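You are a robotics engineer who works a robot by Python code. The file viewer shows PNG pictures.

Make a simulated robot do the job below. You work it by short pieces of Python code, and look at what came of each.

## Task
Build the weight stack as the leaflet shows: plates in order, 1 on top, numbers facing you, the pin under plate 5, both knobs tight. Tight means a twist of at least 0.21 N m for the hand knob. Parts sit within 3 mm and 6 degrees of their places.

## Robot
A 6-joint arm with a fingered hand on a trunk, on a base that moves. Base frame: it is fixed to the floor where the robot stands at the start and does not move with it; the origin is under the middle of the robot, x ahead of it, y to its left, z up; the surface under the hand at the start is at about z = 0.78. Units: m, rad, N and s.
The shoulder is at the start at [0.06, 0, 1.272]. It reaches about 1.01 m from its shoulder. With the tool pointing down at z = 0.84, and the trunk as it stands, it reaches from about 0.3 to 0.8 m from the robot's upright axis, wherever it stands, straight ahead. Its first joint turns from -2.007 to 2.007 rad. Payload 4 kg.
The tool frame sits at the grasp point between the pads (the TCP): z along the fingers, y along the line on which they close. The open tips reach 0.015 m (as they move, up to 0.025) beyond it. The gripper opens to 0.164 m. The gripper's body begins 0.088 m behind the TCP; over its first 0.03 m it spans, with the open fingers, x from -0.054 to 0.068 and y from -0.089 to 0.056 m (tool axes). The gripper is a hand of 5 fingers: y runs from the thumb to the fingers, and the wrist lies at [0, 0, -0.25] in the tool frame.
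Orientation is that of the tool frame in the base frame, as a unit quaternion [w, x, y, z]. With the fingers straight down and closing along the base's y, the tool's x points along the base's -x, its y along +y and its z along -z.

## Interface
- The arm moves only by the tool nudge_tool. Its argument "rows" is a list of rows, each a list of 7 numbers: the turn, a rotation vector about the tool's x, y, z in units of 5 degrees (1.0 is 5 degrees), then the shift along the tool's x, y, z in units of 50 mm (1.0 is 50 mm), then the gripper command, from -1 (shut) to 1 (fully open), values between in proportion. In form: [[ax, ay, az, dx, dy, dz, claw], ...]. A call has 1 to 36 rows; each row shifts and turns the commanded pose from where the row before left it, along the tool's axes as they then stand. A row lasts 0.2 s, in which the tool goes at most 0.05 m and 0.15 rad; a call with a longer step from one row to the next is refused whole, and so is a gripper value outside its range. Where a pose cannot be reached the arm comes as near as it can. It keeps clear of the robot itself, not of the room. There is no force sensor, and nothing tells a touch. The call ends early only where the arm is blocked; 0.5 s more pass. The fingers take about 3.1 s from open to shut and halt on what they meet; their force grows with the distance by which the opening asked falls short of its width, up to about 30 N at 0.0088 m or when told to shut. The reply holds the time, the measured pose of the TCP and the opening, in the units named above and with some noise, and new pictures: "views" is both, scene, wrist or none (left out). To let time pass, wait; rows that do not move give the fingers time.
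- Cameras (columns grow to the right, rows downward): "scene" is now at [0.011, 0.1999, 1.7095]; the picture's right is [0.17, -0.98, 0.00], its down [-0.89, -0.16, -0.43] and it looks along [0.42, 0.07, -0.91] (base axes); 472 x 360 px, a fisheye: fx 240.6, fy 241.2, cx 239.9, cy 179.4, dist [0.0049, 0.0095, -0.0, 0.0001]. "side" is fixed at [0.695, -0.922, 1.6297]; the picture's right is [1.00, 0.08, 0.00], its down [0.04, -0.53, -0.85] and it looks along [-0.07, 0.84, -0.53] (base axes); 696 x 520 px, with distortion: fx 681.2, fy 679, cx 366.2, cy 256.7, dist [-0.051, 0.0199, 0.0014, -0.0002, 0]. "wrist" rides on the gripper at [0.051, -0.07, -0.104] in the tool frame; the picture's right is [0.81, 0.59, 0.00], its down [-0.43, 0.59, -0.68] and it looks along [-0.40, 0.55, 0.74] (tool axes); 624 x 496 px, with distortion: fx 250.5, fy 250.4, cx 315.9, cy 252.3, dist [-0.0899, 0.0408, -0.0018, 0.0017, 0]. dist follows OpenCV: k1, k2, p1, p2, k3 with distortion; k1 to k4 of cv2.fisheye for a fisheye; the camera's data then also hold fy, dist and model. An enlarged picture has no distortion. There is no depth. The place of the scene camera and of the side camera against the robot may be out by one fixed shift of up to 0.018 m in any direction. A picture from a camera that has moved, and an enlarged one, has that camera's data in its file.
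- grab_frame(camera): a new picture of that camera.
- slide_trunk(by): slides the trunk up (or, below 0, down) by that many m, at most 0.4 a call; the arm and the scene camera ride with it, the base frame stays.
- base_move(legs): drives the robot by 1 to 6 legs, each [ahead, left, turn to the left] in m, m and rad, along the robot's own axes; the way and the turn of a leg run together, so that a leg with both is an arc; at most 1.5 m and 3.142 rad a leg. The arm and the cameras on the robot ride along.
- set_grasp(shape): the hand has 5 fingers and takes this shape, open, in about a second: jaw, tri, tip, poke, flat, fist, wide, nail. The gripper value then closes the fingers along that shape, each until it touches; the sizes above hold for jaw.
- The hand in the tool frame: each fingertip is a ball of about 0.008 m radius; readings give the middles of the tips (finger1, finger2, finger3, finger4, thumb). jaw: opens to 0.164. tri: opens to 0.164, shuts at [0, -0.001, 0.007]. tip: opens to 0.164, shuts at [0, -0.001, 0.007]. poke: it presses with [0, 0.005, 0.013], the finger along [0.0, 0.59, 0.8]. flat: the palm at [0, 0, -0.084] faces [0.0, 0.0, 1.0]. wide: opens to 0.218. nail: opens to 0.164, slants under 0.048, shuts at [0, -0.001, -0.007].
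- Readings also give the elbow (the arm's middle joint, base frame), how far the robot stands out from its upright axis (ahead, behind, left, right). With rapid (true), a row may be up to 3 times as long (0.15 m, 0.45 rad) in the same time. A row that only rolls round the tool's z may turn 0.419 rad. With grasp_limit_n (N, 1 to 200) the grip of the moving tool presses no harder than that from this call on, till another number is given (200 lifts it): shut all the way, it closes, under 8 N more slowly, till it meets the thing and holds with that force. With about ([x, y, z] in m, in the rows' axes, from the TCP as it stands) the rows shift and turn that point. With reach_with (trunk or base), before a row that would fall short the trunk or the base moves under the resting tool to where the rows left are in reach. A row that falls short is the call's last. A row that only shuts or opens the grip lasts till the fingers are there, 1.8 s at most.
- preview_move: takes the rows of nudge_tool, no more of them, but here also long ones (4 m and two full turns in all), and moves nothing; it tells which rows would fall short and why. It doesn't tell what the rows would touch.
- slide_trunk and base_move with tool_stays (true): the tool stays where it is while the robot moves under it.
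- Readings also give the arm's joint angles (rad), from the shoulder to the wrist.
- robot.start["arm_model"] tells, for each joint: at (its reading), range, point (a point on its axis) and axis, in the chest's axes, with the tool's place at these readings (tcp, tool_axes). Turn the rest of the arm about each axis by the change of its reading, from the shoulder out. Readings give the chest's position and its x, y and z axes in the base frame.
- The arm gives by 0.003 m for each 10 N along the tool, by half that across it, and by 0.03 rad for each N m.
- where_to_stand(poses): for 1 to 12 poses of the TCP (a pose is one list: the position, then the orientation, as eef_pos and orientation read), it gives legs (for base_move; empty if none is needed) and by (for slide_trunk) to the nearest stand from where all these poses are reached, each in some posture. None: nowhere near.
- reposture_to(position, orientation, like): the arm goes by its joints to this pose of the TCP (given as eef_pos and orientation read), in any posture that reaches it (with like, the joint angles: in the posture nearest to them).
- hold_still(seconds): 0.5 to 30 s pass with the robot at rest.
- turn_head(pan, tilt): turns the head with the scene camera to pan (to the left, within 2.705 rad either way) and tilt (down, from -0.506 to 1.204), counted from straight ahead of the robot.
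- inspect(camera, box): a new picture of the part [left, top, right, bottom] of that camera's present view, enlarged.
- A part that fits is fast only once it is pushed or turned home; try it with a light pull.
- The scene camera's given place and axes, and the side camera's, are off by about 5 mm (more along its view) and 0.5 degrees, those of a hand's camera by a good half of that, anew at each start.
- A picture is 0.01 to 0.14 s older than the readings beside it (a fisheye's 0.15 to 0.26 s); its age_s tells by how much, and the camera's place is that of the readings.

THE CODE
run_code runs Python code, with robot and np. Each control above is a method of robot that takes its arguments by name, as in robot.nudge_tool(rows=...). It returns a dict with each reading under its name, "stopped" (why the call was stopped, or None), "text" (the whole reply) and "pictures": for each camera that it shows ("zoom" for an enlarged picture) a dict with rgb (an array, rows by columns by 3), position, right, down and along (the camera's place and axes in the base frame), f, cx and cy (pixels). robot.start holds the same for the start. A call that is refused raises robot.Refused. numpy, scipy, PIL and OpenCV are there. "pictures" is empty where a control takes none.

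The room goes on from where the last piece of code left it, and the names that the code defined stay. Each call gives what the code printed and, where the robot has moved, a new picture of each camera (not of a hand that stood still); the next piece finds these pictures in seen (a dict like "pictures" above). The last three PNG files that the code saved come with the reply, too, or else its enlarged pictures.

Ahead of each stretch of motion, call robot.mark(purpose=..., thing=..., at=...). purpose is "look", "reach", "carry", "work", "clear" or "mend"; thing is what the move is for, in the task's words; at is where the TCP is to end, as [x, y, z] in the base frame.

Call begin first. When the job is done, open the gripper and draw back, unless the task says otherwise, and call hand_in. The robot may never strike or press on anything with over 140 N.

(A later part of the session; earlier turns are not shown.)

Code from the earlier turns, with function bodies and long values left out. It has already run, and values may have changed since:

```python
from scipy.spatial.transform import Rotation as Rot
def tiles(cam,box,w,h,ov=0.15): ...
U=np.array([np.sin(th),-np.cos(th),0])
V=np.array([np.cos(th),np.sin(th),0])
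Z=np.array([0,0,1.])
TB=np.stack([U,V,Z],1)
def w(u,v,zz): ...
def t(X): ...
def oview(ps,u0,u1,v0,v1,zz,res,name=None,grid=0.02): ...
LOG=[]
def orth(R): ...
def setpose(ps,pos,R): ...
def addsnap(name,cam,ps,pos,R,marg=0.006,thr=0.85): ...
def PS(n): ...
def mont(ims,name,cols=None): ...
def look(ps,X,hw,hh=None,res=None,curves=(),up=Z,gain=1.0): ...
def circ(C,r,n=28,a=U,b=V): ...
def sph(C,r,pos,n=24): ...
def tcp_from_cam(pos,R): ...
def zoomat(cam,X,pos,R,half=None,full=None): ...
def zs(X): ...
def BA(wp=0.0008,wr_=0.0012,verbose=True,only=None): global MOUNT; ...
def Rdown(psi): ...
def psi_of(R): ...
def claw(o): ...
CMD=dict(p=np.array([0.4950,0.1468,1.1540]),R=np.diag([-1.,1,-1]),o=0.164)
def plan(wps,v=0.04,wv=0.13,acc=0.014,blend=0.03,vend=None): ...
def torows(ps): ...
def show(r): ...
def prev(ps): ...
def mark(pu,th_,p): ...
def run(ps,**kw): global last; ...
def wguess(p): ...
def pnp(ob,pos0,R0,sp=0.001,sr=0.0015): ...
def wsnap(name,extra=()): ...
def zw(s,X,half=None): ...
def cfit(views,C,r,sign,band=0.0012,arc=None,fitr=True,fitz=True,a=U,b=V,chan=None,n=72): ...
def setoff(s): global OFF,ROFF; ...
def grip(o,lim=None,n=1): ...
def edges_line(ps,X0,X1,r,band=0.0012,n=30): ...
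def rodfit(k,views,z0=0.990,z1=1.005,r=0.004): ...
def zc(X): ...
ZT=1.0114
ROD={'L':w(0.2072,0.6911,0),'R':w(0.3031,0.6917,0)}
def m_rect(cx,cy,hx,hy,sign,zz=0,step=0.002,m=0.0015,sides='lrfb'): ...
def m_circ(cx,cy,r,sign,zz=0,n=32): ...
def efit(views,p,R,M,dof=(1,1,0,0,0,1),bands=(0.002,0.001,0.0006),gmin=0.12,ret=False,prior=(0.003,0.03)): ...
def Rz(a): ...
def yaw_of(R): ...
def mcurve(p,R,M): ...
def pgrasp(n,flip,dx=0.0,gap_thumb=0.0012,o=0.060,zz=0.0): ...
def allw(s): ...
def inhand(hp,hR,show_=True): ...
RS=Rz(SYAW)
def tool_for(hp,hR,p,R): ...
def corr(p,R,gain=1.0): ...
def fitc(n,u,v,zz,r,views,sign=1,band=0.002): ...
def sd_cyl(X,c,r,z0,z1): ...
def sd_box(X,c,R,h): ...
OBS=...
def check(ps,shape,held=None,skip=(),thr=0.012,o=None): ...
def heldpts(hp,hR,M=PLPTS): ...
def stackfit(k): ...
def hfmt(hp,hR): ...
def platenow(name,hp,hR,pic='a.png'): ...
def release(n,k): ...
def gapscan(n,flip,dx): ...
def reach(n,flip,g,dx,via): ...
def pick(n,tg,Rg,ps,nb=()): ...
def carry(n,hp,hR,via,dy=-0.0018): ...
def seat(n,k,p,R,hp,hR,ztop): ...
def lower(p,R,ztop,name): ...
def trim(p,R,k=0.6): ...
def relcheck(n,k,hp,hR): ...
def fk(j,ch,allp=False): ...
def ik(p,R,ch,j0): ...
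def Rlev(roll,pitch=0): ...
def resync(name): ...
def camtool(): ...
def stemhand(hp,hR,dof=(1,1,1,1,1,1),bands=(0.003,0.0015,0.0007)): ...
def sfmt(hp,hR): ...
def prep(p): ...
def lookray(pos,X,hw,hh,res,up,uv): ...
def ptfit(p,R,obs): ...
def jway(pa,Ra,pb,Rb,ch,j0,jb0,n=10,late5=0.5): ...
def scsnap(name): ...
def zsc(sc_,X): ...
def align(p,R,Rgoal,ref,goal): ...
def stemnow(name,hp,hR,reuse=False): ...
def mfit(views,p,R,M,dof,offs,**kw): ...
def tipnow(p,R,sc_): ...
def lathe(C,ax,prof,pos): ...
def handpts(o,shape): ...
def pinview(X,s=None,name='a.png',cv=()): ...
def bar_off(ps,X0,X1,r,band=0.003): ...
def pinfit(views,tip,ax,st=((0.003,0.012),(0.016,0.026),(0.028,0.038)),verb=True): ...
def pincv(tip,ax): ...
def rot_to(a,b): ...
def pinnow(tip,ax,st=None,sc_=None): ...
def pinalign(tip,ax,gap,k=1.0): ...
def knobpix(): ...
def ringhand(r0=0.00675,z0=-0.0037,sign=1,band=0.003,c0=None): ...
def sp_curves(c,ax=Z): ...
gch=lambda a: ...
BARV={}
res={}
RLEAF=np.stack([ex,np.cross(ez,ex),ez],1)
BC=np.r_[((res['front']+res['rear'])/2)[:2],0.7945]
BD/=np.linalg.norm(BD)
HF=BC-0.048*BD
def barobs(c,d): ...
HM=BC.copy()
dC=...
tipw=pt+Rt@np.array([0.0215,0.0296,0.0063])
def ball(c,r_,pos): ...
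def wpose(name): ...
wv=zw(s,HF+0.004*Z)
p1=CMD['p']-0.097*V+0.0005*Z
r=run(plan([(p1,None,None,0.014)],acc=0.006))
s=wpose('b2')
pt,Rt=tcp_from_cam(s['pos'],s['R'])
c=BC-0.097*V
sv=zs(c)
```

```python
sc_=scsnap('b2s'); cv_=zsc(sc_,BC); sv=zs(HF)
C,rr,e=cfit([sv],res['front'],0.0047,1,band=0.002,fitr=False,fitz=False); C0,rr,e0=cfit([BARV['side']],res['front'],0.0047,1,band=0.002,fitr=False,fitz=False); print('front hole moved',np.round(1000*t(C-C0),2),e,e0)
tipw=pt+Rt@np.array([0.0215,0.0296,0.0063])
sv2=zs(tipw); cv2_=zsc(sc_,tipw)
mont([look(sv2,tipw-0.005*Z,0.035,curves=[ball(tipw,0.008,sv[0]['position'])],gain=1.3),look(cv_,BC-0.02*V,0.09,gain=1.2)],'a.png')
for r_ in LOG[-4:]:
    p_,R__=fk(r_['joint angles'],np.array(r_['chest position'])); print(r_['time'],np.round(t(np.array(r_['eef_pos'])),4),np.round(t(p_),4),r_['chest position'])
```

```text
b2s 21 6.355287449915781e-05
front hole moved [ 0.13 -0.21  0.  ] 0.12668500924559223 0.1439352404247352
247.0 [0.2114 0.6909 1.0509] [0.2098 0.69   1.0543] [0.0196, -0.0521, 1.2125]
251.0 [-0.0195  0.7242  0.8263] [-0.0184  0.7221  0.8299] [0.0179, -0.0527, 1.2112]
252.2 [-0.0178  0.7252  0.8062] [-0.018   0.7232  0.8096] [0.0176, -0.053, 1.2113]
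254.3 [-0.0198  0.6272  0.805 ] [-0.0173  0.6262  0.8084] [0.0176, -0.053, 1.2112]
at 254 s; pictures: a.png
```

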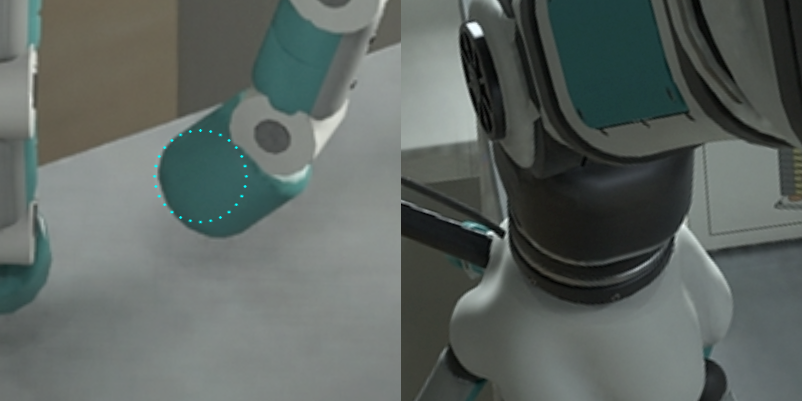

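```python
for r_ in LOG:
    if r_.get('shape')!='jaw' and r_['time']>148 : 
        f=np.array(r_['fingertips']); print(r_['time'],r_.get('shape'),r_['gripper_width'],np.round(np.hypot(f[:,0],f[:,1]),3),np.round(f[:,2],3))
Xc=w(0.043,0.741,0.7845)
sv=zs(Xc)
cur=[np.array([w(0.043,0.7411+0.5767*h,0.7825+h) for h in np.linspace(0,0.06,21)]),np.array([w(u,0.7408+0.008*u,0.7825) for u in np.linspace(0.043,0.08,12)]),np.array([w(0.043,v_,0.7825) for v_ in np.linspace(0.741,0.8,20)])]
bc=np.array([BC+a*0.016*np.cross(BD,Z)+b*BD+c*Z for a in(-1,1) for b in np.linspace(-0.07,-0.03,9) for c in(0,-0.012)])
mont([look(v_,Xc-0.01*U,0.04,curves=cur+[bc],gain=1.3) for v_ in(sv,BARV['sc'])],'a.png')
```

```text
152.0 tri 0.0488 [0.094 0.026 0.027 0.102 0.035] [0.005 0.006 0.006 0.002 0.006]
154.1 tri 0.0491 [0.094 0.027 0.028 0.102 0.035] [0.005 0.006 0.006 0.002 0.006]
155.4 tri 0.0586 [0.116 0.037 0.036 0.115 0.038] [-0.01   0.007  0.007 -0.007  0.007]
157.3 tri 0.0911 [0.118 0.054 0.055 0.115 0.054] [-0.011  0.007  0.006 -0.007  0.007]
247.0 tri 0.1544 [0.111 0.089 0.089 0.11  0.089] [-0.006  0.007  0.007 -0.004  0.007]
251.0 tri 0.0575 [0.116 0.037 0.036 0.118 0.036] [-0.008  0.006  0.007 -0.011  0.005]
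252.2 tri 0.0581 [0.116 0.037 0.037 0.119 0.037] [-0.008  0.006  0.007 -0.011  0.006]
254.3 tri 0.0581 [0.116 0.037 0.037 0.119 0.036] [-0.008  0.006  0.007 -0.011  0.006]
at 254 s; pictures: a.png
```

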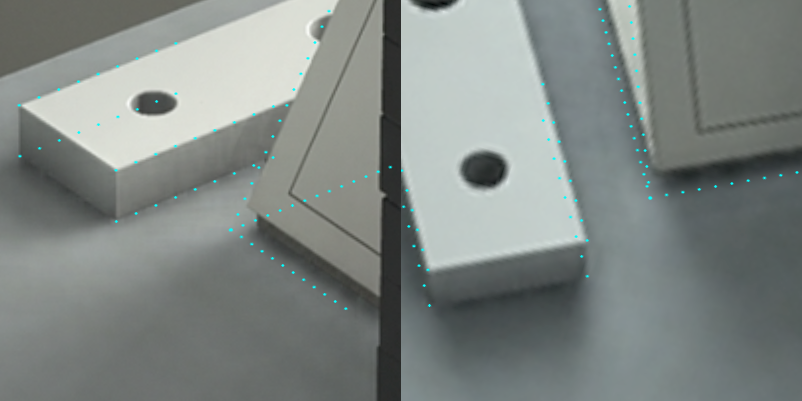

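```python
OBS['leaflet']=lambda X:sd_box(X,w(0.2545,0.7428+0.075+0.001,0.7825+0.130),RLEAF,np.array([0.2093,0.0015,0.151]))
OBS['leafbase']=lambda X:sd_box(X,w(0.2545,0.832,0.784),TB,np.array([0.2093,0.087,0.0015]))
Rp=Rdown(-110); pp=w(0.0097,0.7255,0.7962); off=w(-0.0015,-0.0015,0.002)
save=dict(CMD); CMD.update(p=pp+0.03*Z,R=Rp,o=0.043); check(plan([(pp,None,None)]),'tri',thr=0.02); CMD.update(save)
ps=plan([(CMD['p']+0.018*Z+0.02*V+0.005*U,None,None),(pp-off+0.026*Z-0.012*V,Rp,0.043,0.03),(pp-off+0.02*Z,Rp,0.043,0.015)],blend=0.015)
print(prev(ps)); o=check(ps,'tri',thr=0.02)
mark('mend','top bar (pinch its front end)',pp)
r=run(ps); print(r['fingertips'])
def barref(s,pts):
    ds=[]
    for c,r0 in pts:
        wv=zw(s,c); C,rr,e=cfit([wv],c,r0,1,band=0.003,fitr=False,fitz=False); C,rr,e=cfit([wv],C,r0,1,band=0.0008,fitr=True,fitz=False); print(np.round(1000*t(C-c),2),round(rr,5),round(e,3)); ds.append(C-c)
    return ds
s=wpose('b3'); pt,Rt=tcp_from_cam(s['pos'],s['R']); ds=barref(s,[(HF,0.0047),(BC,0.0062)])
print('tcp',np.round(t(pt-ds[0]),4))
f=np.array(r['fingertips']); sv=zs(pt)
mont([look(sv,pt-0.012*Z,0.05,curves=[ball(pt-ds[0]+Rt@x,0.008,sv[0]['position']) for x in f[[1,2,4]]],gain=1.3,res=0.0002)],'a.png')
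```

```text
3 rows; near: {'leaflet': (0.0038, 'f2', 2), 'bar': (-0.0098, 'f1', 2), 'table': (0.0002, 'f2', 2), 'leafbase': (0.0062, 'f2', 2)}
every row is in reach
fingertips at the last pose, as now bent (base frame): [[0.643, 0.543, 0.825], [0.585, 0.449, 0.81], [0.544, 0.433, 0.81], [0.435, 0.462, 0.828], [0.54, 0.504, 0.81]]
7 rows; near: {'table': (0.0088, 'f2', 0), 'bar': (0.0082, 'f1', 6), 'leaflet': (0.0107, 'f2', 6), 'leafbase': (0.0179, 'f2', 6)}
t 256.2 at [0.0103 0.7257 0.8175] psi -109.5 err mm [-0.9 -1.3  3.3] mrad [-5.2  3.1  8.3] w 0.0423 stopped None j [-0.831, 1.307, 0.0, 0.862, 0.007, 0.974, 2.021] chest z 1.2112
[[0.1114, -0.0356, -0.0086], [0.0166, 0.0245, 0.0073], [-0.0164, 0.0242, 0.0063], [-0.1129, -0.0362, -0.011], [-0.0002, -0.0283, 0.0059]]
[-0.74  1.31  0.  ] 0.00469 0.087
[-0.54  0.83  0.  ] 0.00609 0.084
tcp [0.0101 0.7248 0.8171]
at 256 s; pictures: scene, wrist, side, a.png
```

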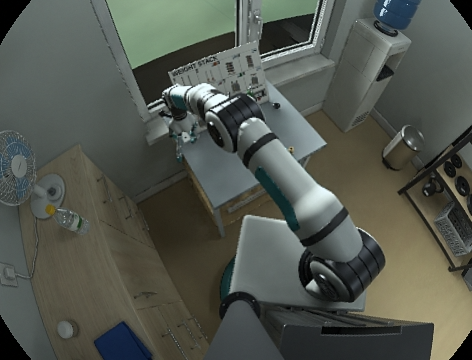

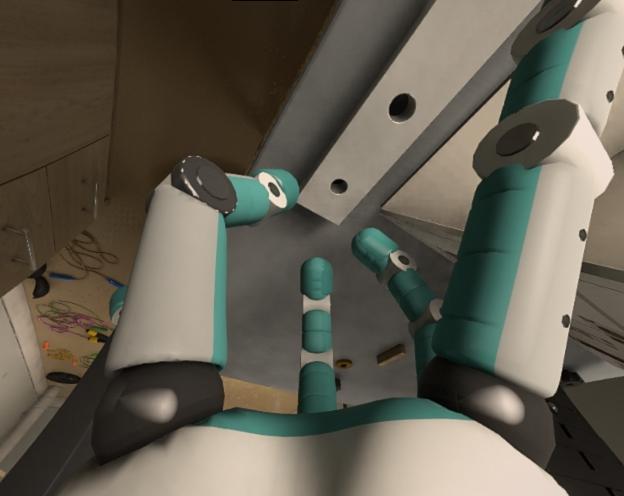

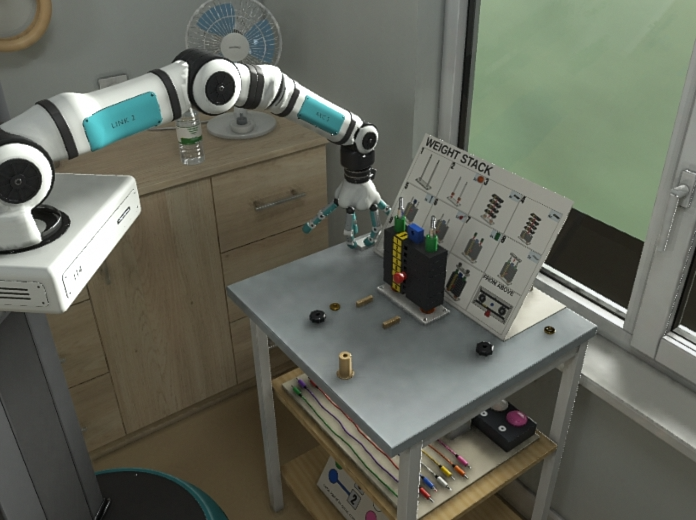

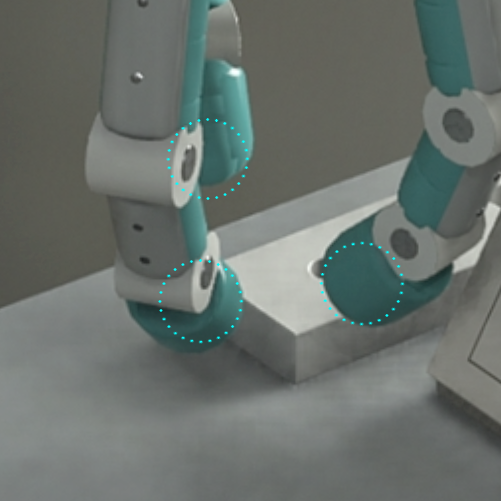

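```python
p1=CMD['p']-0.0003*U+0.0005*V
r=run(plan([(p1-0.012*Z,None,None,0.008),(p1-0.0207*Z,None,None,0.004)],blend=0.002)); print(r['fingertips'])
r=grip(0.024,200)
s=wpose('b4'); pt,Rt=tcp_from_cam(s['pos'],s['R']); ds=barref(s,[(HF,0.0047),(BC,0.0062)])
print('tcp',np.round(t(pt),4),np.round(t(pt-ds[0]),4))
sv=zs(pt); wv=zw(s,HF-0.01*V,(78,62))
mont([look(sv,pt-0.0*Z,0.045,gain=1.3),look(wv,HF-0.012*V,0.035)],'a.png')
```

```text
t 257.4 at [0.0113 0.7275 0.7953] psi -109.6 err mm [ 0.4 -0.   1.8] mrad [-5.2  3.1  6.3] w 0.0424 stopped None j [-0.831, 1.363, 0.0, 0.815, 0.005, 0.967, 2.023] chest z 1.2113
[[0.1114, -0.0356, -0.0086], [0.017, 0.0224, 0.0072], [-0.0164, 0.0242, 0.0063], [-0.1129, -0.0362, -0.011], [-0.0002, -0.0283, 0.0059]]
t 258.3 at [0.0103 0.7259 0.7954] psi -109.5 err mm [-0.6 -1.6  1.9] mrad [-5.2  3.1  8.3] w 0.0318 stopped None j [-0.831, 1.363, 0.0, 0.813, 0.005, 0.965, 2.023] chest z 1.2112
[[0.1068, -0.0346, -0.0051], [0.0125, 0.0193, 0.0064], [-0.0063, 0.0097, -0.0003], [-0.1088, -0.0351, -0.0074], [0.0002, -0.0204, 0.0054]]
[ 1.25 -0.14  0.  ] 0.00473 0.086
[ 1.38 -0.39  0.  ] 0.00612 0.074
tcp [0.0091 0.7274 0.7949] [0.0078 0.7275 0.7949]
at 258 s; pictures: scene, wrist, side, a.png
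```

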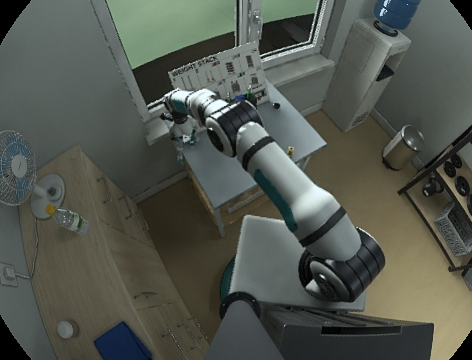

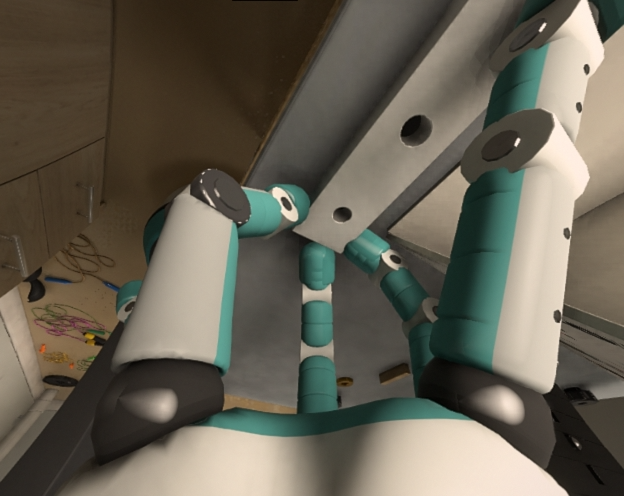

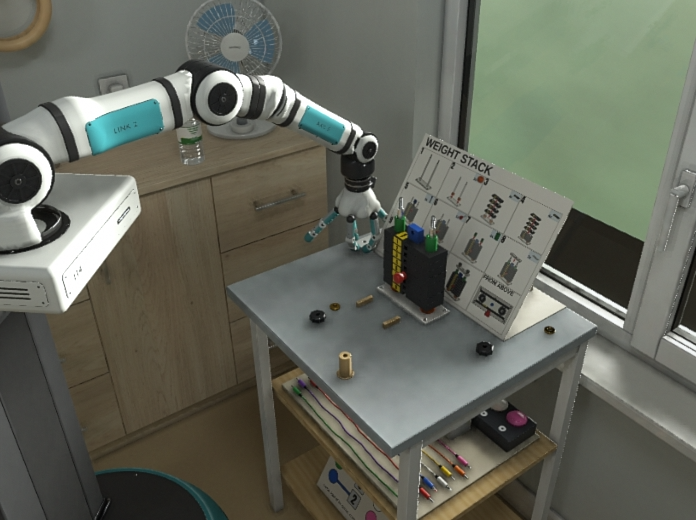

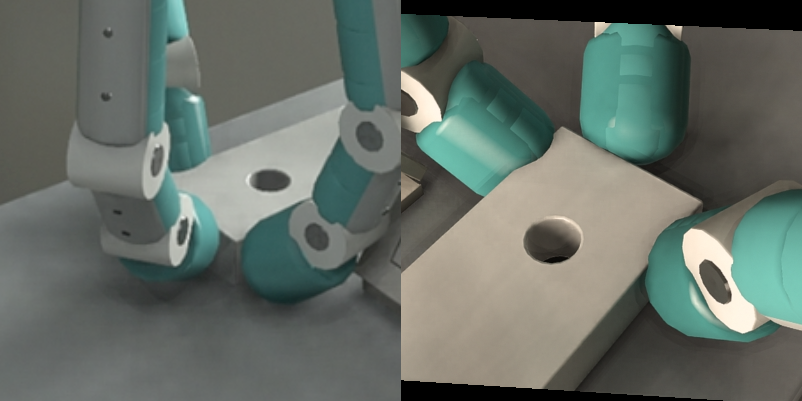

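```python
pe=CMD['p']-0.097*V+0.0007*Z
mark('work','top bar (slide it clear of the leaflet)',pe)
r=run(plan([(CMD['p']-0.02*V+0.0007*Z,None,None,0.008)],acc=0.005)); print(r['fingertips'])
sv=zs(HF-0.02*V)
C,rr,e=cfit([sv],res['front']-0.02*V,0.0047,1,band=0.003,fitr=False,fitz=False); print('front hole',np.round(1000*t(C-C0),2),e)
mont([look(sv,HF-0.03*V,0.045,gain=1.3,curves=[circ(C,0.0047)])],'a.png')
```

```text
t 259.6 at [0.011  0.7079 0.7977] psi -109.6 err mm [0.1 0.4 3.5] mrad [3.8 2.4 6.3] w 0.0295 stopped None j [-0.834, 1.281, 0.0, 0.976, 0.003, 0.878, 2.026] chest z 1.2112
[[0.1015, -0.0329, -0.0026], [0.0134, 0.0202, 0.0069], [-0.0054, 0.0103, 0.001], [-0.0903, -0.0287, 0.0045], [0.0006, -0.0208, 0.0052]]
front hole [  0.33 -18.99   0.  ] 0.10194269349225045
at 260 s; pictures: scene, wrist, side, a.png
```

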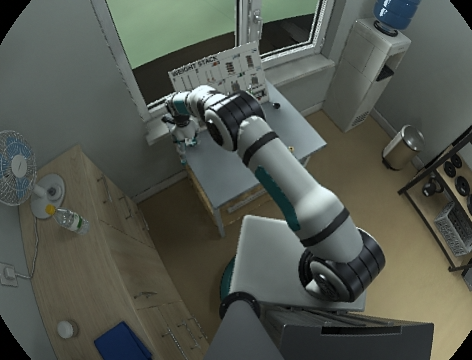

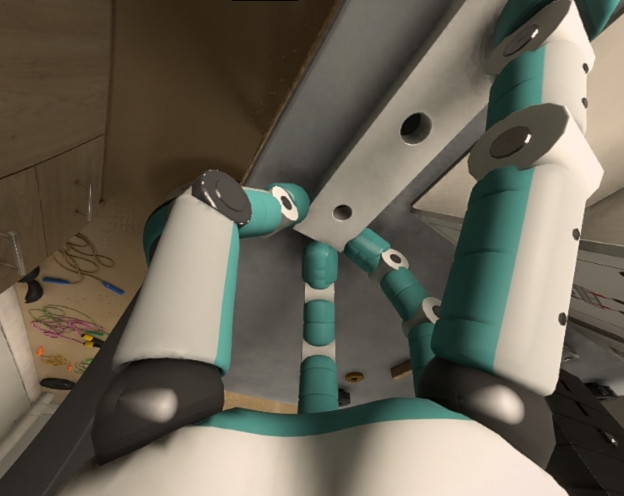

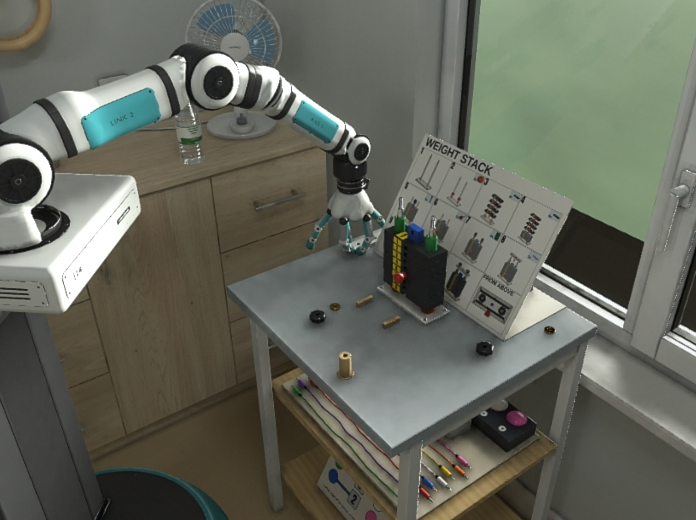

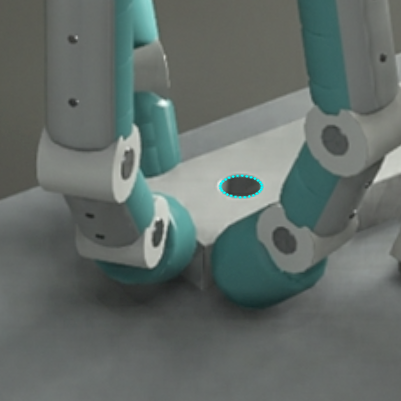

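```python
r=run(plan([(pe,None,None,0.016)],acc=0.007)); print(r['fingertips'])
sv=zs(BC-0.11*V); sv2=zs(BC-0.06*V)
mont([oview(sv+sv2,-0.04,0.08,0.60,0.80,0.7945,0.00035)],'a.png')
s=wpose('b5'); ds=barref(s,[(HF-0.097*V,0.0047),(BC-0.097*V,0.0062)])
for c,r0,v_ in((HF-0.096*V,0.0047,sv),(BC-0.096*V,0.0062,sv),(BC+0.048*BD-0.096*V,0.0047,sv2)):
    C,rr,e=cfit([v_],c,r0,1,band=0.003,fitr=False,fitz=False); print(np.round(t(C),4),e)
```

```text
t 261.5 at [0.0114 0.629  0.7965] psi -109.5 err mm [ 0.5 -1.5  2.3] mrad [6.5 3.1 8.3] w 0.0284 stopped None j [-0.848, 1.08, 0.0, 1.4, 0.005, 0.653, 2.04] chest z 1.2112
[[0.1005, -0.0322, -0.0003], [0.0146, 0.0186, 0.0074], [-0.0057, 0.0093, 0.0013], [-0.0903, -0.0287, 0.0045], [0.0006, -0.0208, 0.0052]]
[ 0.86 -1.45  0.  ] 0.00463 0.032
[ 0.68 -1.36  0.  ] 0.00605 0.051
[0.0105 0.6494 0.7945] 0.10800474538430645
[0.0099 0.6967 0.7945] 0.18157726109214492
[0.0085 0.7453 0.7945] 0.5763979421686158
at 261 s; pictures: scene, wrist, side, a.png
```

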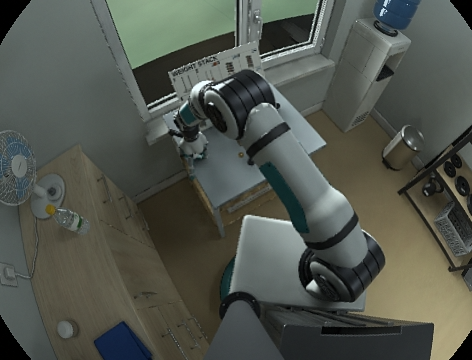

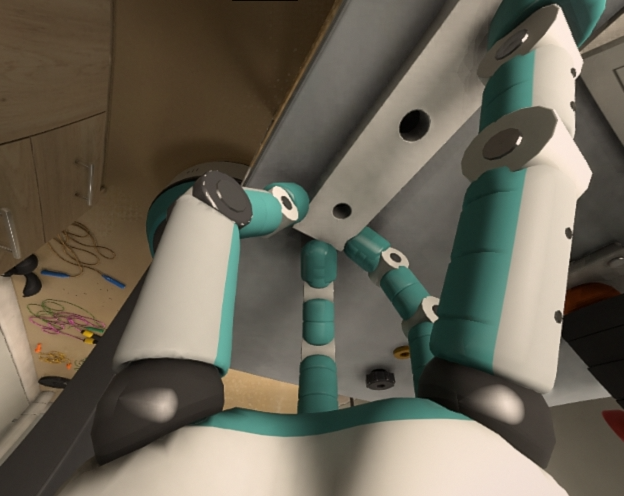

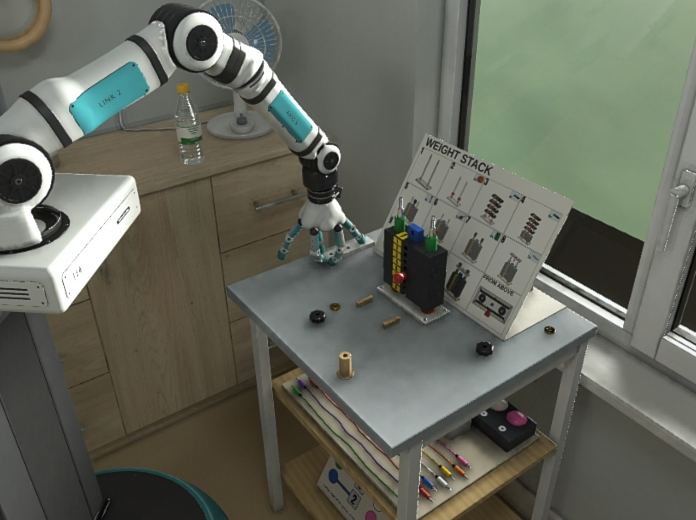

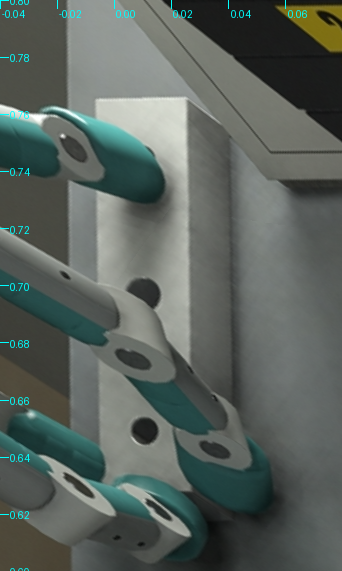

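```python
BC2=w(0.0098,0.6967,0.7945); OBS['bar']=barobs(BC2,BD)
Rg=Rdown(-88.7); pg=np.r_[BC2[:2],0.7962]+0.003*Rg[:,1]; off=w(-0.001,-0.0015,0.0015)
mark('reach','top bar',pg)
grip(0.05)
p0=CMD['p'].copy()
ps=plan([(p0+0.024*Z,None,0.054,0.02),(pg-off+0.026*Z-0.008*V,Rg,0.056,0.03),(pg-off+0.017*Z,Rg,0.056,0.012)],blend=0.01)
o=check(ps[1:],'tri',thr=0.02)
r=run(ps); print(r['fingertips'])
s=wpose('b6'); pt,Rt=tcp_from_cam(s['pos'],s['R']); ds=barref(s,[(BC2,0.0062),(BC2+0.048*BD,0.0047),(BC2-0.048*BD,0.0047)])
print('tcp',np.round(t(pt),4),'target',np.round(t(pg),4))
sv=zs(BC2)
mont([oview(sv,-0.04,0.08,0.60,0.80,0.7945,0.00035)],'a.png')
```

```text
t 263.1 at [0.0117 0.6279 0.7961] psi -109.6 err mm [ 0.8 -2.6  1.9] mrad [-5.2  3.1  6.3] w 0.0488 stopped None j [-0.848, 1.086, 0.0, 1.389, 0.009, 0.668, 2.035] chest z 1.2112
[[0.1127, -0.0374, -0.0111], [0.0192, 0.0276, 0.0062], [-0.0191, 0.0256, 0.0065], [-0.113, -0.036, -0.0103], [-0.0001, -0.0333, 0.0069]]
7 rows; near: {'bar': (-0.0045, 'f1', 0), 'table': (0.0053, 'f2', 0)}
t 265.1 at [0.012  0.697  0.8135] psi -88.4 err mm [-1.8 -1.3  1.8] mrad [-1.2  2.6  5.5] w 0.0565 stopped None j [-0.834, 1.213, 0.0, 1.065, 0.003, 0.86, 1.658] chest z 1.2112
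[[0.1127, -0.0374, -0.0111], [0.0213, 0.0295, 0.006], [-0.0214, 0.0294, 0.0057], [-0.113, -0.036, -0.0103], [0.0002, -0.0362, 0.0067]]
[0.32 1.58 0.  ] 0.00605 0.107
[0.37 1.56 0.  ] 0.00478 0.083
[0.16 1.77 0.  ] 0.00456 0.052
tcp [0.0111 0.6982 0.8134] target [0.0128 0.6968 0.7962]
at 265 s; pictures: scene, wrist, side, a.png
```

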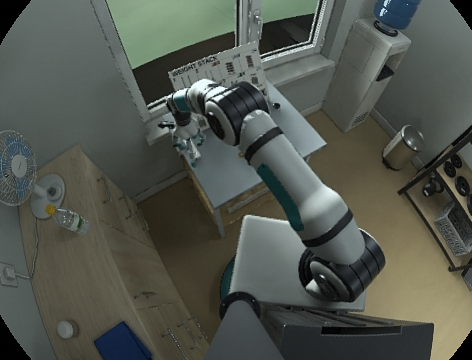

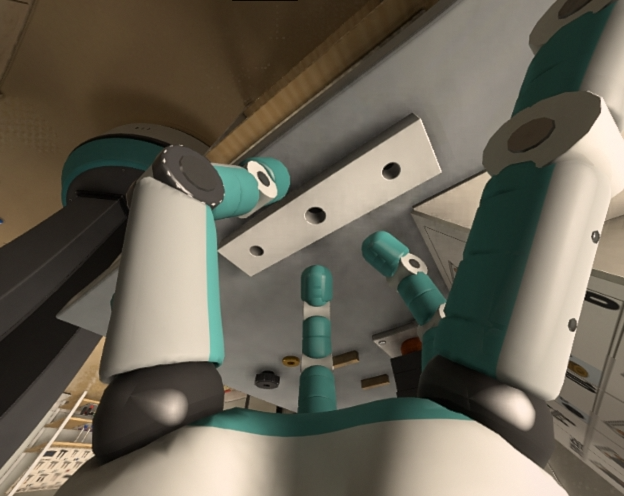

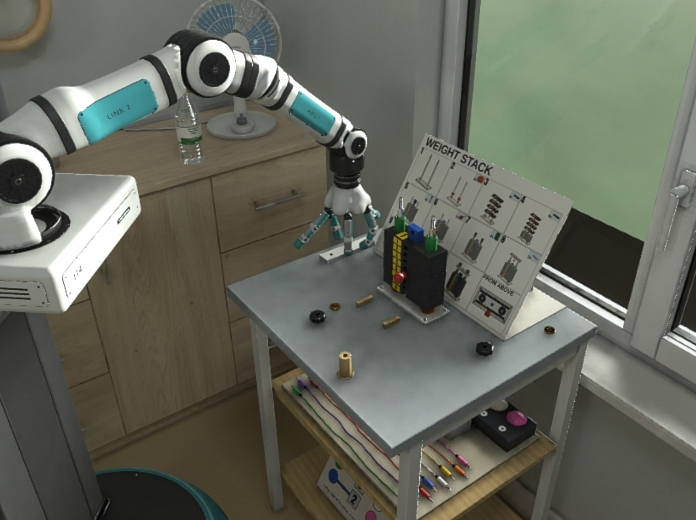

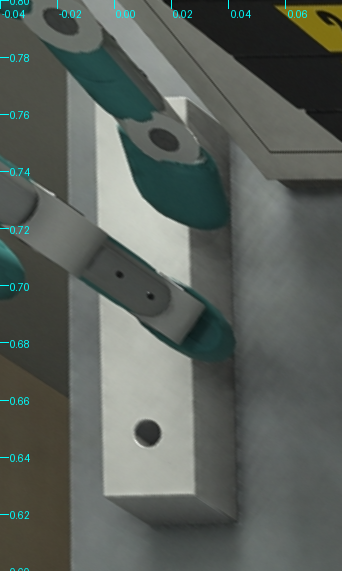

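```python
p1=CMD['p']+0.002*U
r=run(plan([(p1-0.01*Z,None,None,0.008),(p1-0.0178*Z,None,0.052,0.004)],blend=0.002)); print(r['fingertips'])
r=grip(0.0,200)
def barhand(g=None,show_=True):
    full=robot.grab_frame(camera='wrist')['pictures']['wrist']; ex,ey=np.eye(3)[:2]; out=[]; ims=[]
    for i,(x,r0) in enumerate(((0.048,0.0047),(0,0.0061),(-0.048,0.00465))):
        c=np.array([x,-0.0035,0.001]) if g is None else g[i]
        vw=zoomat('wrist',c,*camtool(),None,full)
        C,rr,e=cfit([vw],c,r0,1,band=0.0025,fitr=False,fitz=False,a=ex,b=ey); C,rr,e=cfit([vw],C,r0,1,band=0.0007,fitr=True,fitz=False,a=ex,b=ey)
        out.append(C); print(np.round(1000*C,2),round(1000*rr,3),round(e,3)); ims.append(look(vw,C,0.012,curves=[circ(C,rr,a=ex,b=ey)],up=-Z,res=0.00008))
    return np.array(out),ims
H0,ims=barhand(); mont(ims,'a.png')
```

```text
t 266.3 at [0.0148 0.6961 0.7959] psi -88.4 err mm [-1.  -2.2  2. ] mrad [2.6 1.2 5.5] w 0.0511 stopped None j [-0.831, 1.251, 0.0, 1.042, 0.003, 0.843, 1.655] chest z 1.2112
[[0.1107, -0.0361, -0.0084], [0.0192, 0.0268, 0.0064], [-0.0189, 0.0265, 0.0057], [-0.1121, -0.036, -0.0104], [-0.0009, -0.033, 0.0068]]
t 268.3 at [0.0151 0.6965 0.7967] psi -88.4 err mm [-0.7 -1.8  2.8] mrad [2.6 1.2 5.5] w 0.0325 stopped None j [-0.831, 1.248, 0.0, 1.045, 0.003, 0.843, 1.655] chest z 1.2112
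[[0.1003, -0.0317, -0.0003], [0.0107, 0.0186, 0.0049], [-0.0092, 0.0182, 0.0048], [-0.097, -0.0319, 0.001], [0.0005, -0.0225, 0.0064]]
[48.15 -1.5   1.  ] 4.843 0.077
[ 0.01 -1.51  1.  ] 6.163 0.12
[-47.9  -1.7   1. ] 4.569 0.061
at 268 s; pictures: scene, wrist, side, a.png
```

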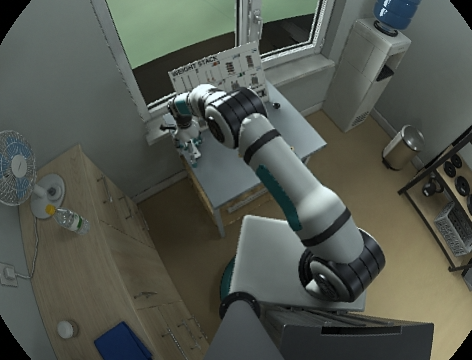

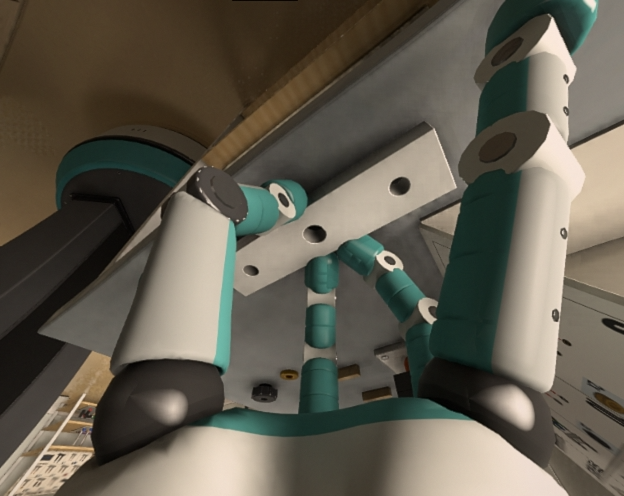

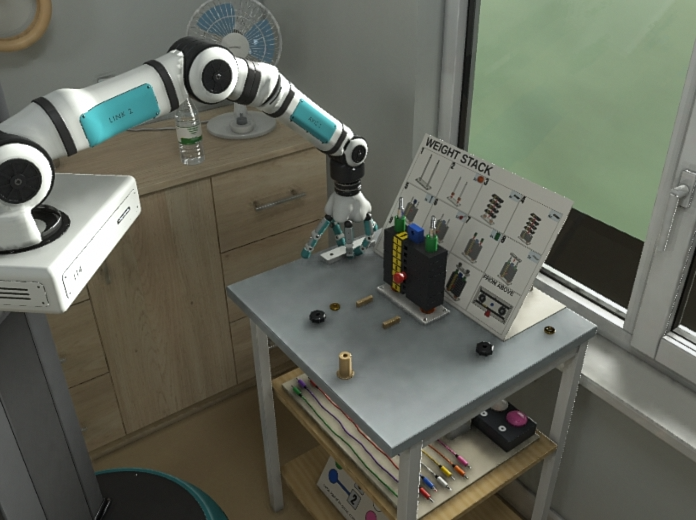

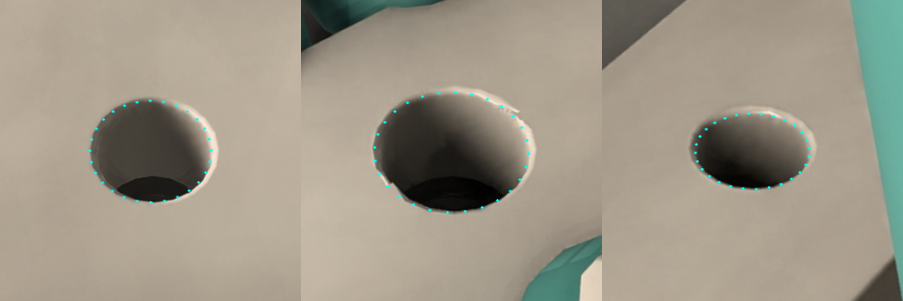

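```python
Rb=RS@np.diag([-1,1,-1.0]); print(np.round(Rb-Rdown(0),3))
MIDR=(ROD['L']+ROD['R'])/2
mark('carry','top bar',MIDR+1.0*Z)
r=run(plan([(CMD['p']+0.02*Z,None,None,0.008)],acc=0.005)); print(r['fingertips'])
H1,ims=barhand(H0)
sv=zs(BC2+0.02*Z)
mont([look(sv,BC2+0.015*Z,0.08,0.05,res=0.00025)],'a.png')
```

```text
[[-0.005 -0.004  0.   ]
 [-0.004  0.005  0.   ]
 [ 0.     0.     0.   ]]
t 269.6 at [0.0168 0.6965 0.8162] psi -88.4 err mm [ 1.  -1.8  2.3] mrad [2.6 1.2 5.5] w 0.0325 stopped None j [-0.829, 1.204, 0.0, 1.075, 0.003, 0.857, 1.653] chest z 1.2112
[[0.0969, -0.0301, 0.0025], [0.0102, 0.0189, 0.005], [-0.0099, 0.0176, 0.005], [-0.089, -0.0285, 0.0048], [0.0005, -0.0225, 0.0064]]
[48.01 -1.5   1.  ] 4.857 0.061
[-0.03 -1.91  1.  ] 6.188 0.072
[-47.91  -2.48   1.  ] 4.576 0.052
at 270 s; pictures: scene, wrist, side, a.png
```

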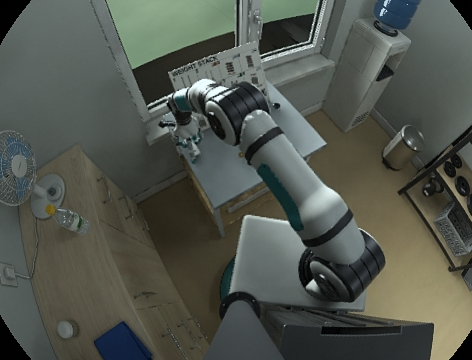

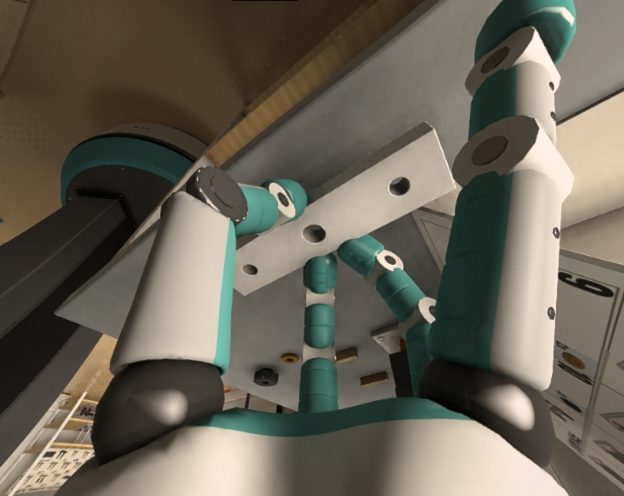

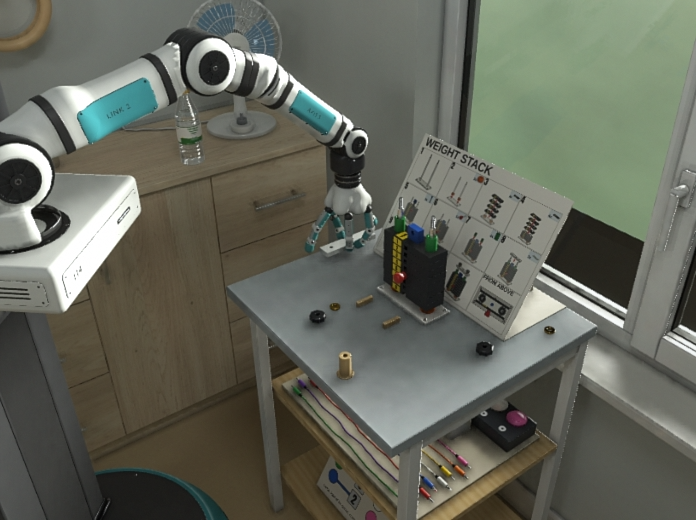

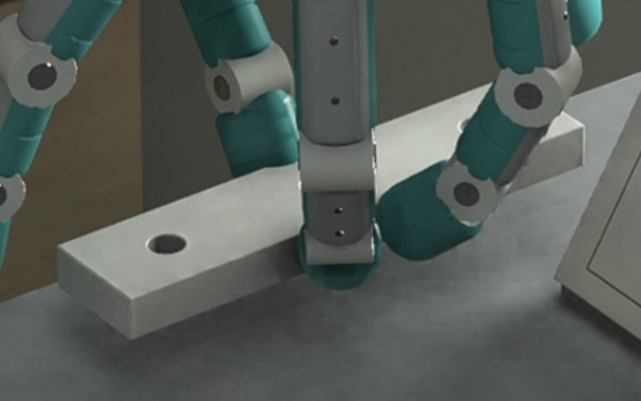

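```python
def bartarget(H,zb):
    ax=H[0]-H[2]; ax/=np.linalg.norm(ax); d=ROD['L']-ROD['R']; d/=np.linalg.norm(d)
    R_=Rdown(0); a=R_@ax; ang=np.arctan2(np.cross(a,d)[2],a@d); R_=Rot.from_rotvec(ang*Z).as_matrix()@R_
    c=(H[0]+H[2])/2
    return MIDR+(zb+0.012)*Z-R_@c,R_
BARH=np.array([[x,y-0.002,z_,0.002] for x in np.linspace(-0.068,0.068,15) for y in(-0.014,0,0.014) for z_ in(0.003,0.011)])
ph,Rh=bartarget(H1,ZT+0.006)
offp=w(-0.0008,-0.0005,0.0012); offr=w(-0.003,0.003,0.003)
Rc=Rot.from_rotvec(-offr).as_matrix()@Rh; pc=ph-offp
OBS.pop('bar',None)
p0=CMD['p'].copy()
ps=plan([(p0+0.08*Z-0.012*V,None,None,0.035),(w(0.05,0.675,1.04),Rdown(-45),None),(pc+0.02*Z-0.01*U,Rc,None),(pc,Rc,None,0.012)],blend=0.03)
print(prev(ps)); o=check(ps,'tri',held=BARH,o=0.033,thr=0.02)
if min(v[0] for v in o.values())>0.004:
    r=run(ps); s=wsnap('b7'); setoff(s); pt,Rt=tcp_from_cam(s['pos'],s['R'])
    H2,ims=barhand(H1)
    for k,h in(('L',H2[0]),('R',H2[2])): print(k,np.round(1000*t(pt+Rt@h-ROD[k]),2))
```

```text
every row is in reach
fingertips at the last pose, as now bent (base frame): [[0.603, 0.314, 1.028], [0.698, 0.283, 1.025], [0.711, 0.268, 1.025], [0.73, 0.178, 1.025], [0.674, 0.248, 1.024]]
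19 rows; near: {'leaflet': (0.0172, 'held', 0), 'rodL': (0.0046, 'held', 18), 'rodR': (0.0049, 'held', 18)}
t 274.5 at [0.2575 0.6924 1.0308] psi 1.2 err mm [ 1.6 -1.5  1.6] mrad [-3.   3.   6.6] w 0.0327 stopped None j [-0.476, 0.894, 0.0, 1.073, 0.002, 1.171, -0.264] chest z 1.2103
b7 n 16 res 0.04 tcp [0.2555 0.6918 1.0303] -cmd mm [-0.52 -2.08  1.09] mrad [-4.2  4.7  7.2]
OFF [-0.52 -2.08  1.09] [-4.2  4.7  7.2]
[47.95 -3.66  1.  ] 4.931 0.059
[-0.02 -3.4   1.  ] 6.347 0.059
[-48.12  -3.11   1.  ] 4.967 0.081
L [ 3.90000e-01 -3.94000e+00  1.02938e+03]
R [ 5.20000e-01 -2.00000e+00  1.02921e+03]
at 275 s; pictures: scene, wrist, side, 1709_zoom.png, 1710_zoom.png, 1711_zoom.png
```

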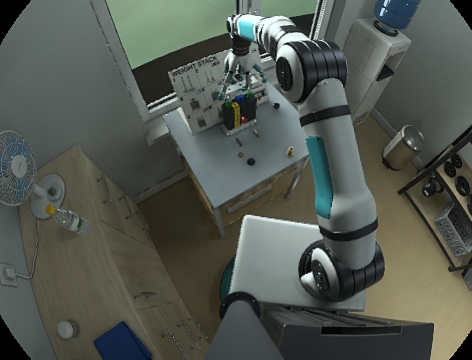

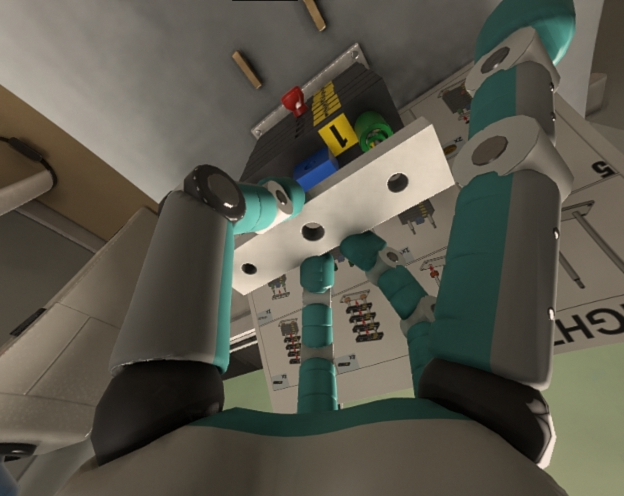

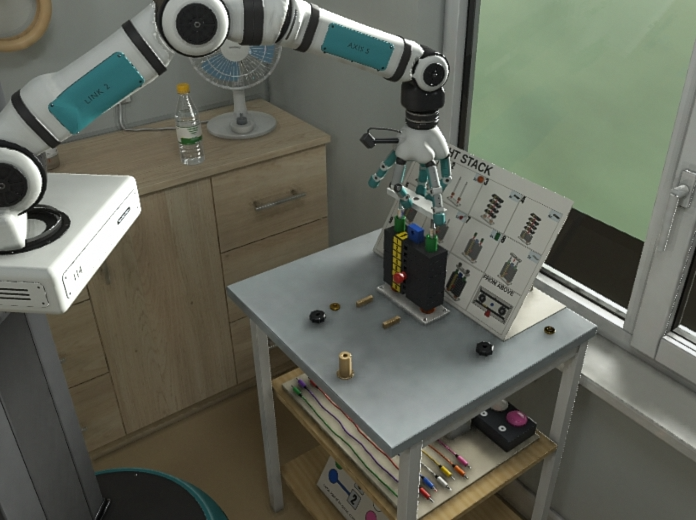

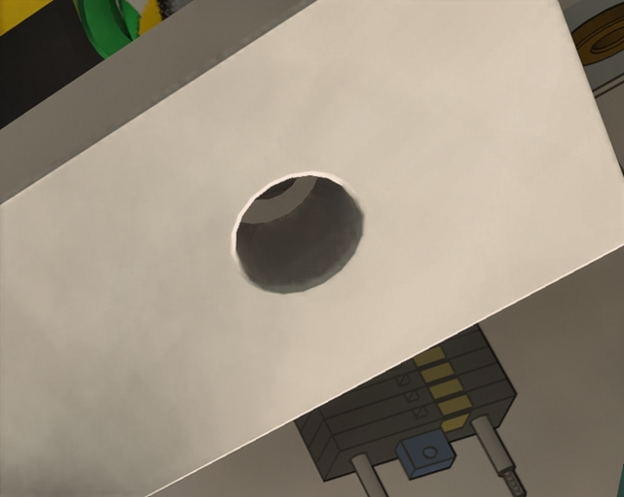

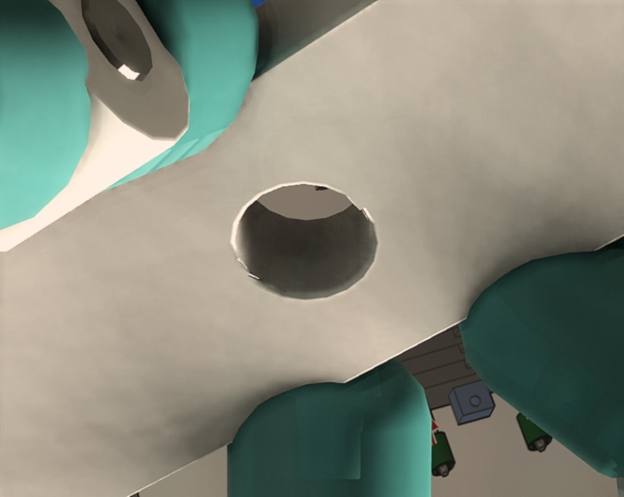

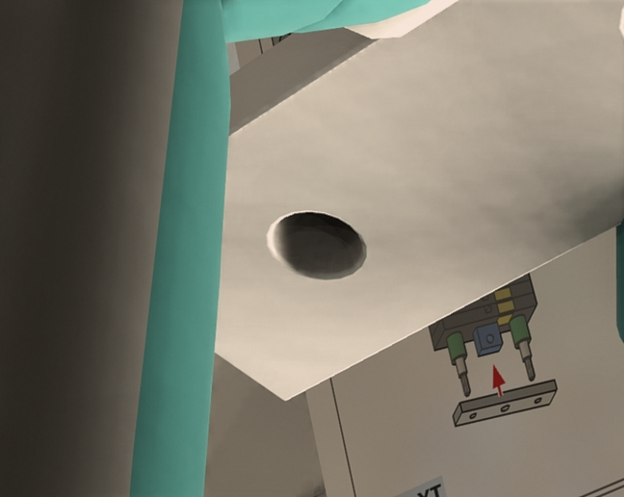

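```python
Cb=pt+Rt@((H2[0]+H2[2])/2); ax=Rt@(H2[2]-H2[0]); ax/=np.linalg.norm(ax); zb=-Rt[:,2]; Rbar=np.stack([ax,np.cross(zb,ax),zb],1)
def barcur(Cb,Rbar):
    P=[]
    for z_ in(0,-0.012):
        P+=[[x,y,z_] for x in np.linspace(-0.07,0.07,29) for y in(-0.016,0.016)]+[[x,y,z_] for x in(-0.07,0.07) for y in np.linspace(-0.016,0.016,8)]
    return [Cb+np.array(P)@Rbar.T]+[circ(Cb+x*Rbar[:,0],0.0049,16,Rbar[:,0],Rbar[:,1]) for x in(-0.048,0.048)]+[circ(ROD[k]+ZT*Z,0.003,12) for k in 'LR']
sv=zs(Cb)
mont([look(sv,Cb-0.01*Z,0.07,0.05,res=0.00016,curves=barcur(Cb,Rbar))],'a.png')
```

```text
at 275 s; pictures: a.png
```

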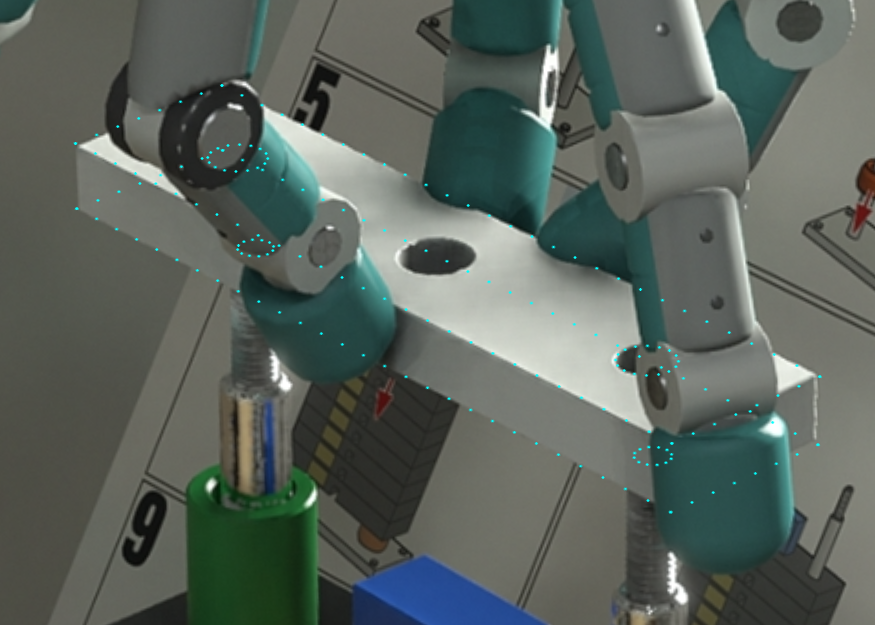

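```python
MBAR=np.vstack([m_rect(0,0,0.0698,0.0158,0,step=0.0015),m_rect(0,0,0.0699,0.0159,0,zz=-0.0119,step=0.0015,sides='f'),m_circ(-0.048,0,0.0049,1,n=40),m_circ(0.048,0,0.0049,1,n=40),m_circ(0,0,0.0063,1,n=40)])
def barfit(s,Cb,Rbar,name='a.png'):
    wv=setpose(tiles('wrist',[225,110,465,300],104,83),s['pos'],s['R']); sv=zs(Cb)
    a,B,e=efit([wv,sv],Cb,Rbar,MBAR,dof=(1,1,1,1,1,1),bands=(0.0012,0.0008,0.0006)); 
    a2,B2,e2=efit([wv],a,B,MBAR,dof=(1,1,1,1,1,1),bands=(0.0008,0.0006)); 
    for aa,BB,ee in((a,B,e),(a2,B2,e2)):
        print(ee,'tilt/yaw mrad',np.round(1000*t(Rot.from_matrix(BB@RS.T).as_rotvec()),1),*[(k,np.round(1000*t(aa+BB@np.array([x,0,-0.012])-ROD[k]),2).tolist()) for k,x in(('L',-0.048),('R',0.048))])
    mont([look(sv,a-0.01*Z,0.07,0.05,res=0.0002,curves=barcur(a,B)),look(wv,a,0.075,0.05,res=0.0002,curves=barcur(a,B))],name)
    return a,B
Cb,Rbar=barfit(s,Cb,Rbar)
```

```text
(516, 0.039) tilt/yaw mrad [11.3  0.1 19.3] ('L', [0.32, -3.82, 1017.26]) ('R', [0.38, -1.97, 1017.27])
(307, 0.023) tilt/yaw mrad [ 7.6  0.3 19.5] ('L', [0.32, -3.89, 1017.3]) ('R', [0.39, -2.02, 1017.28])
at 275 s; pictures: a.png
```

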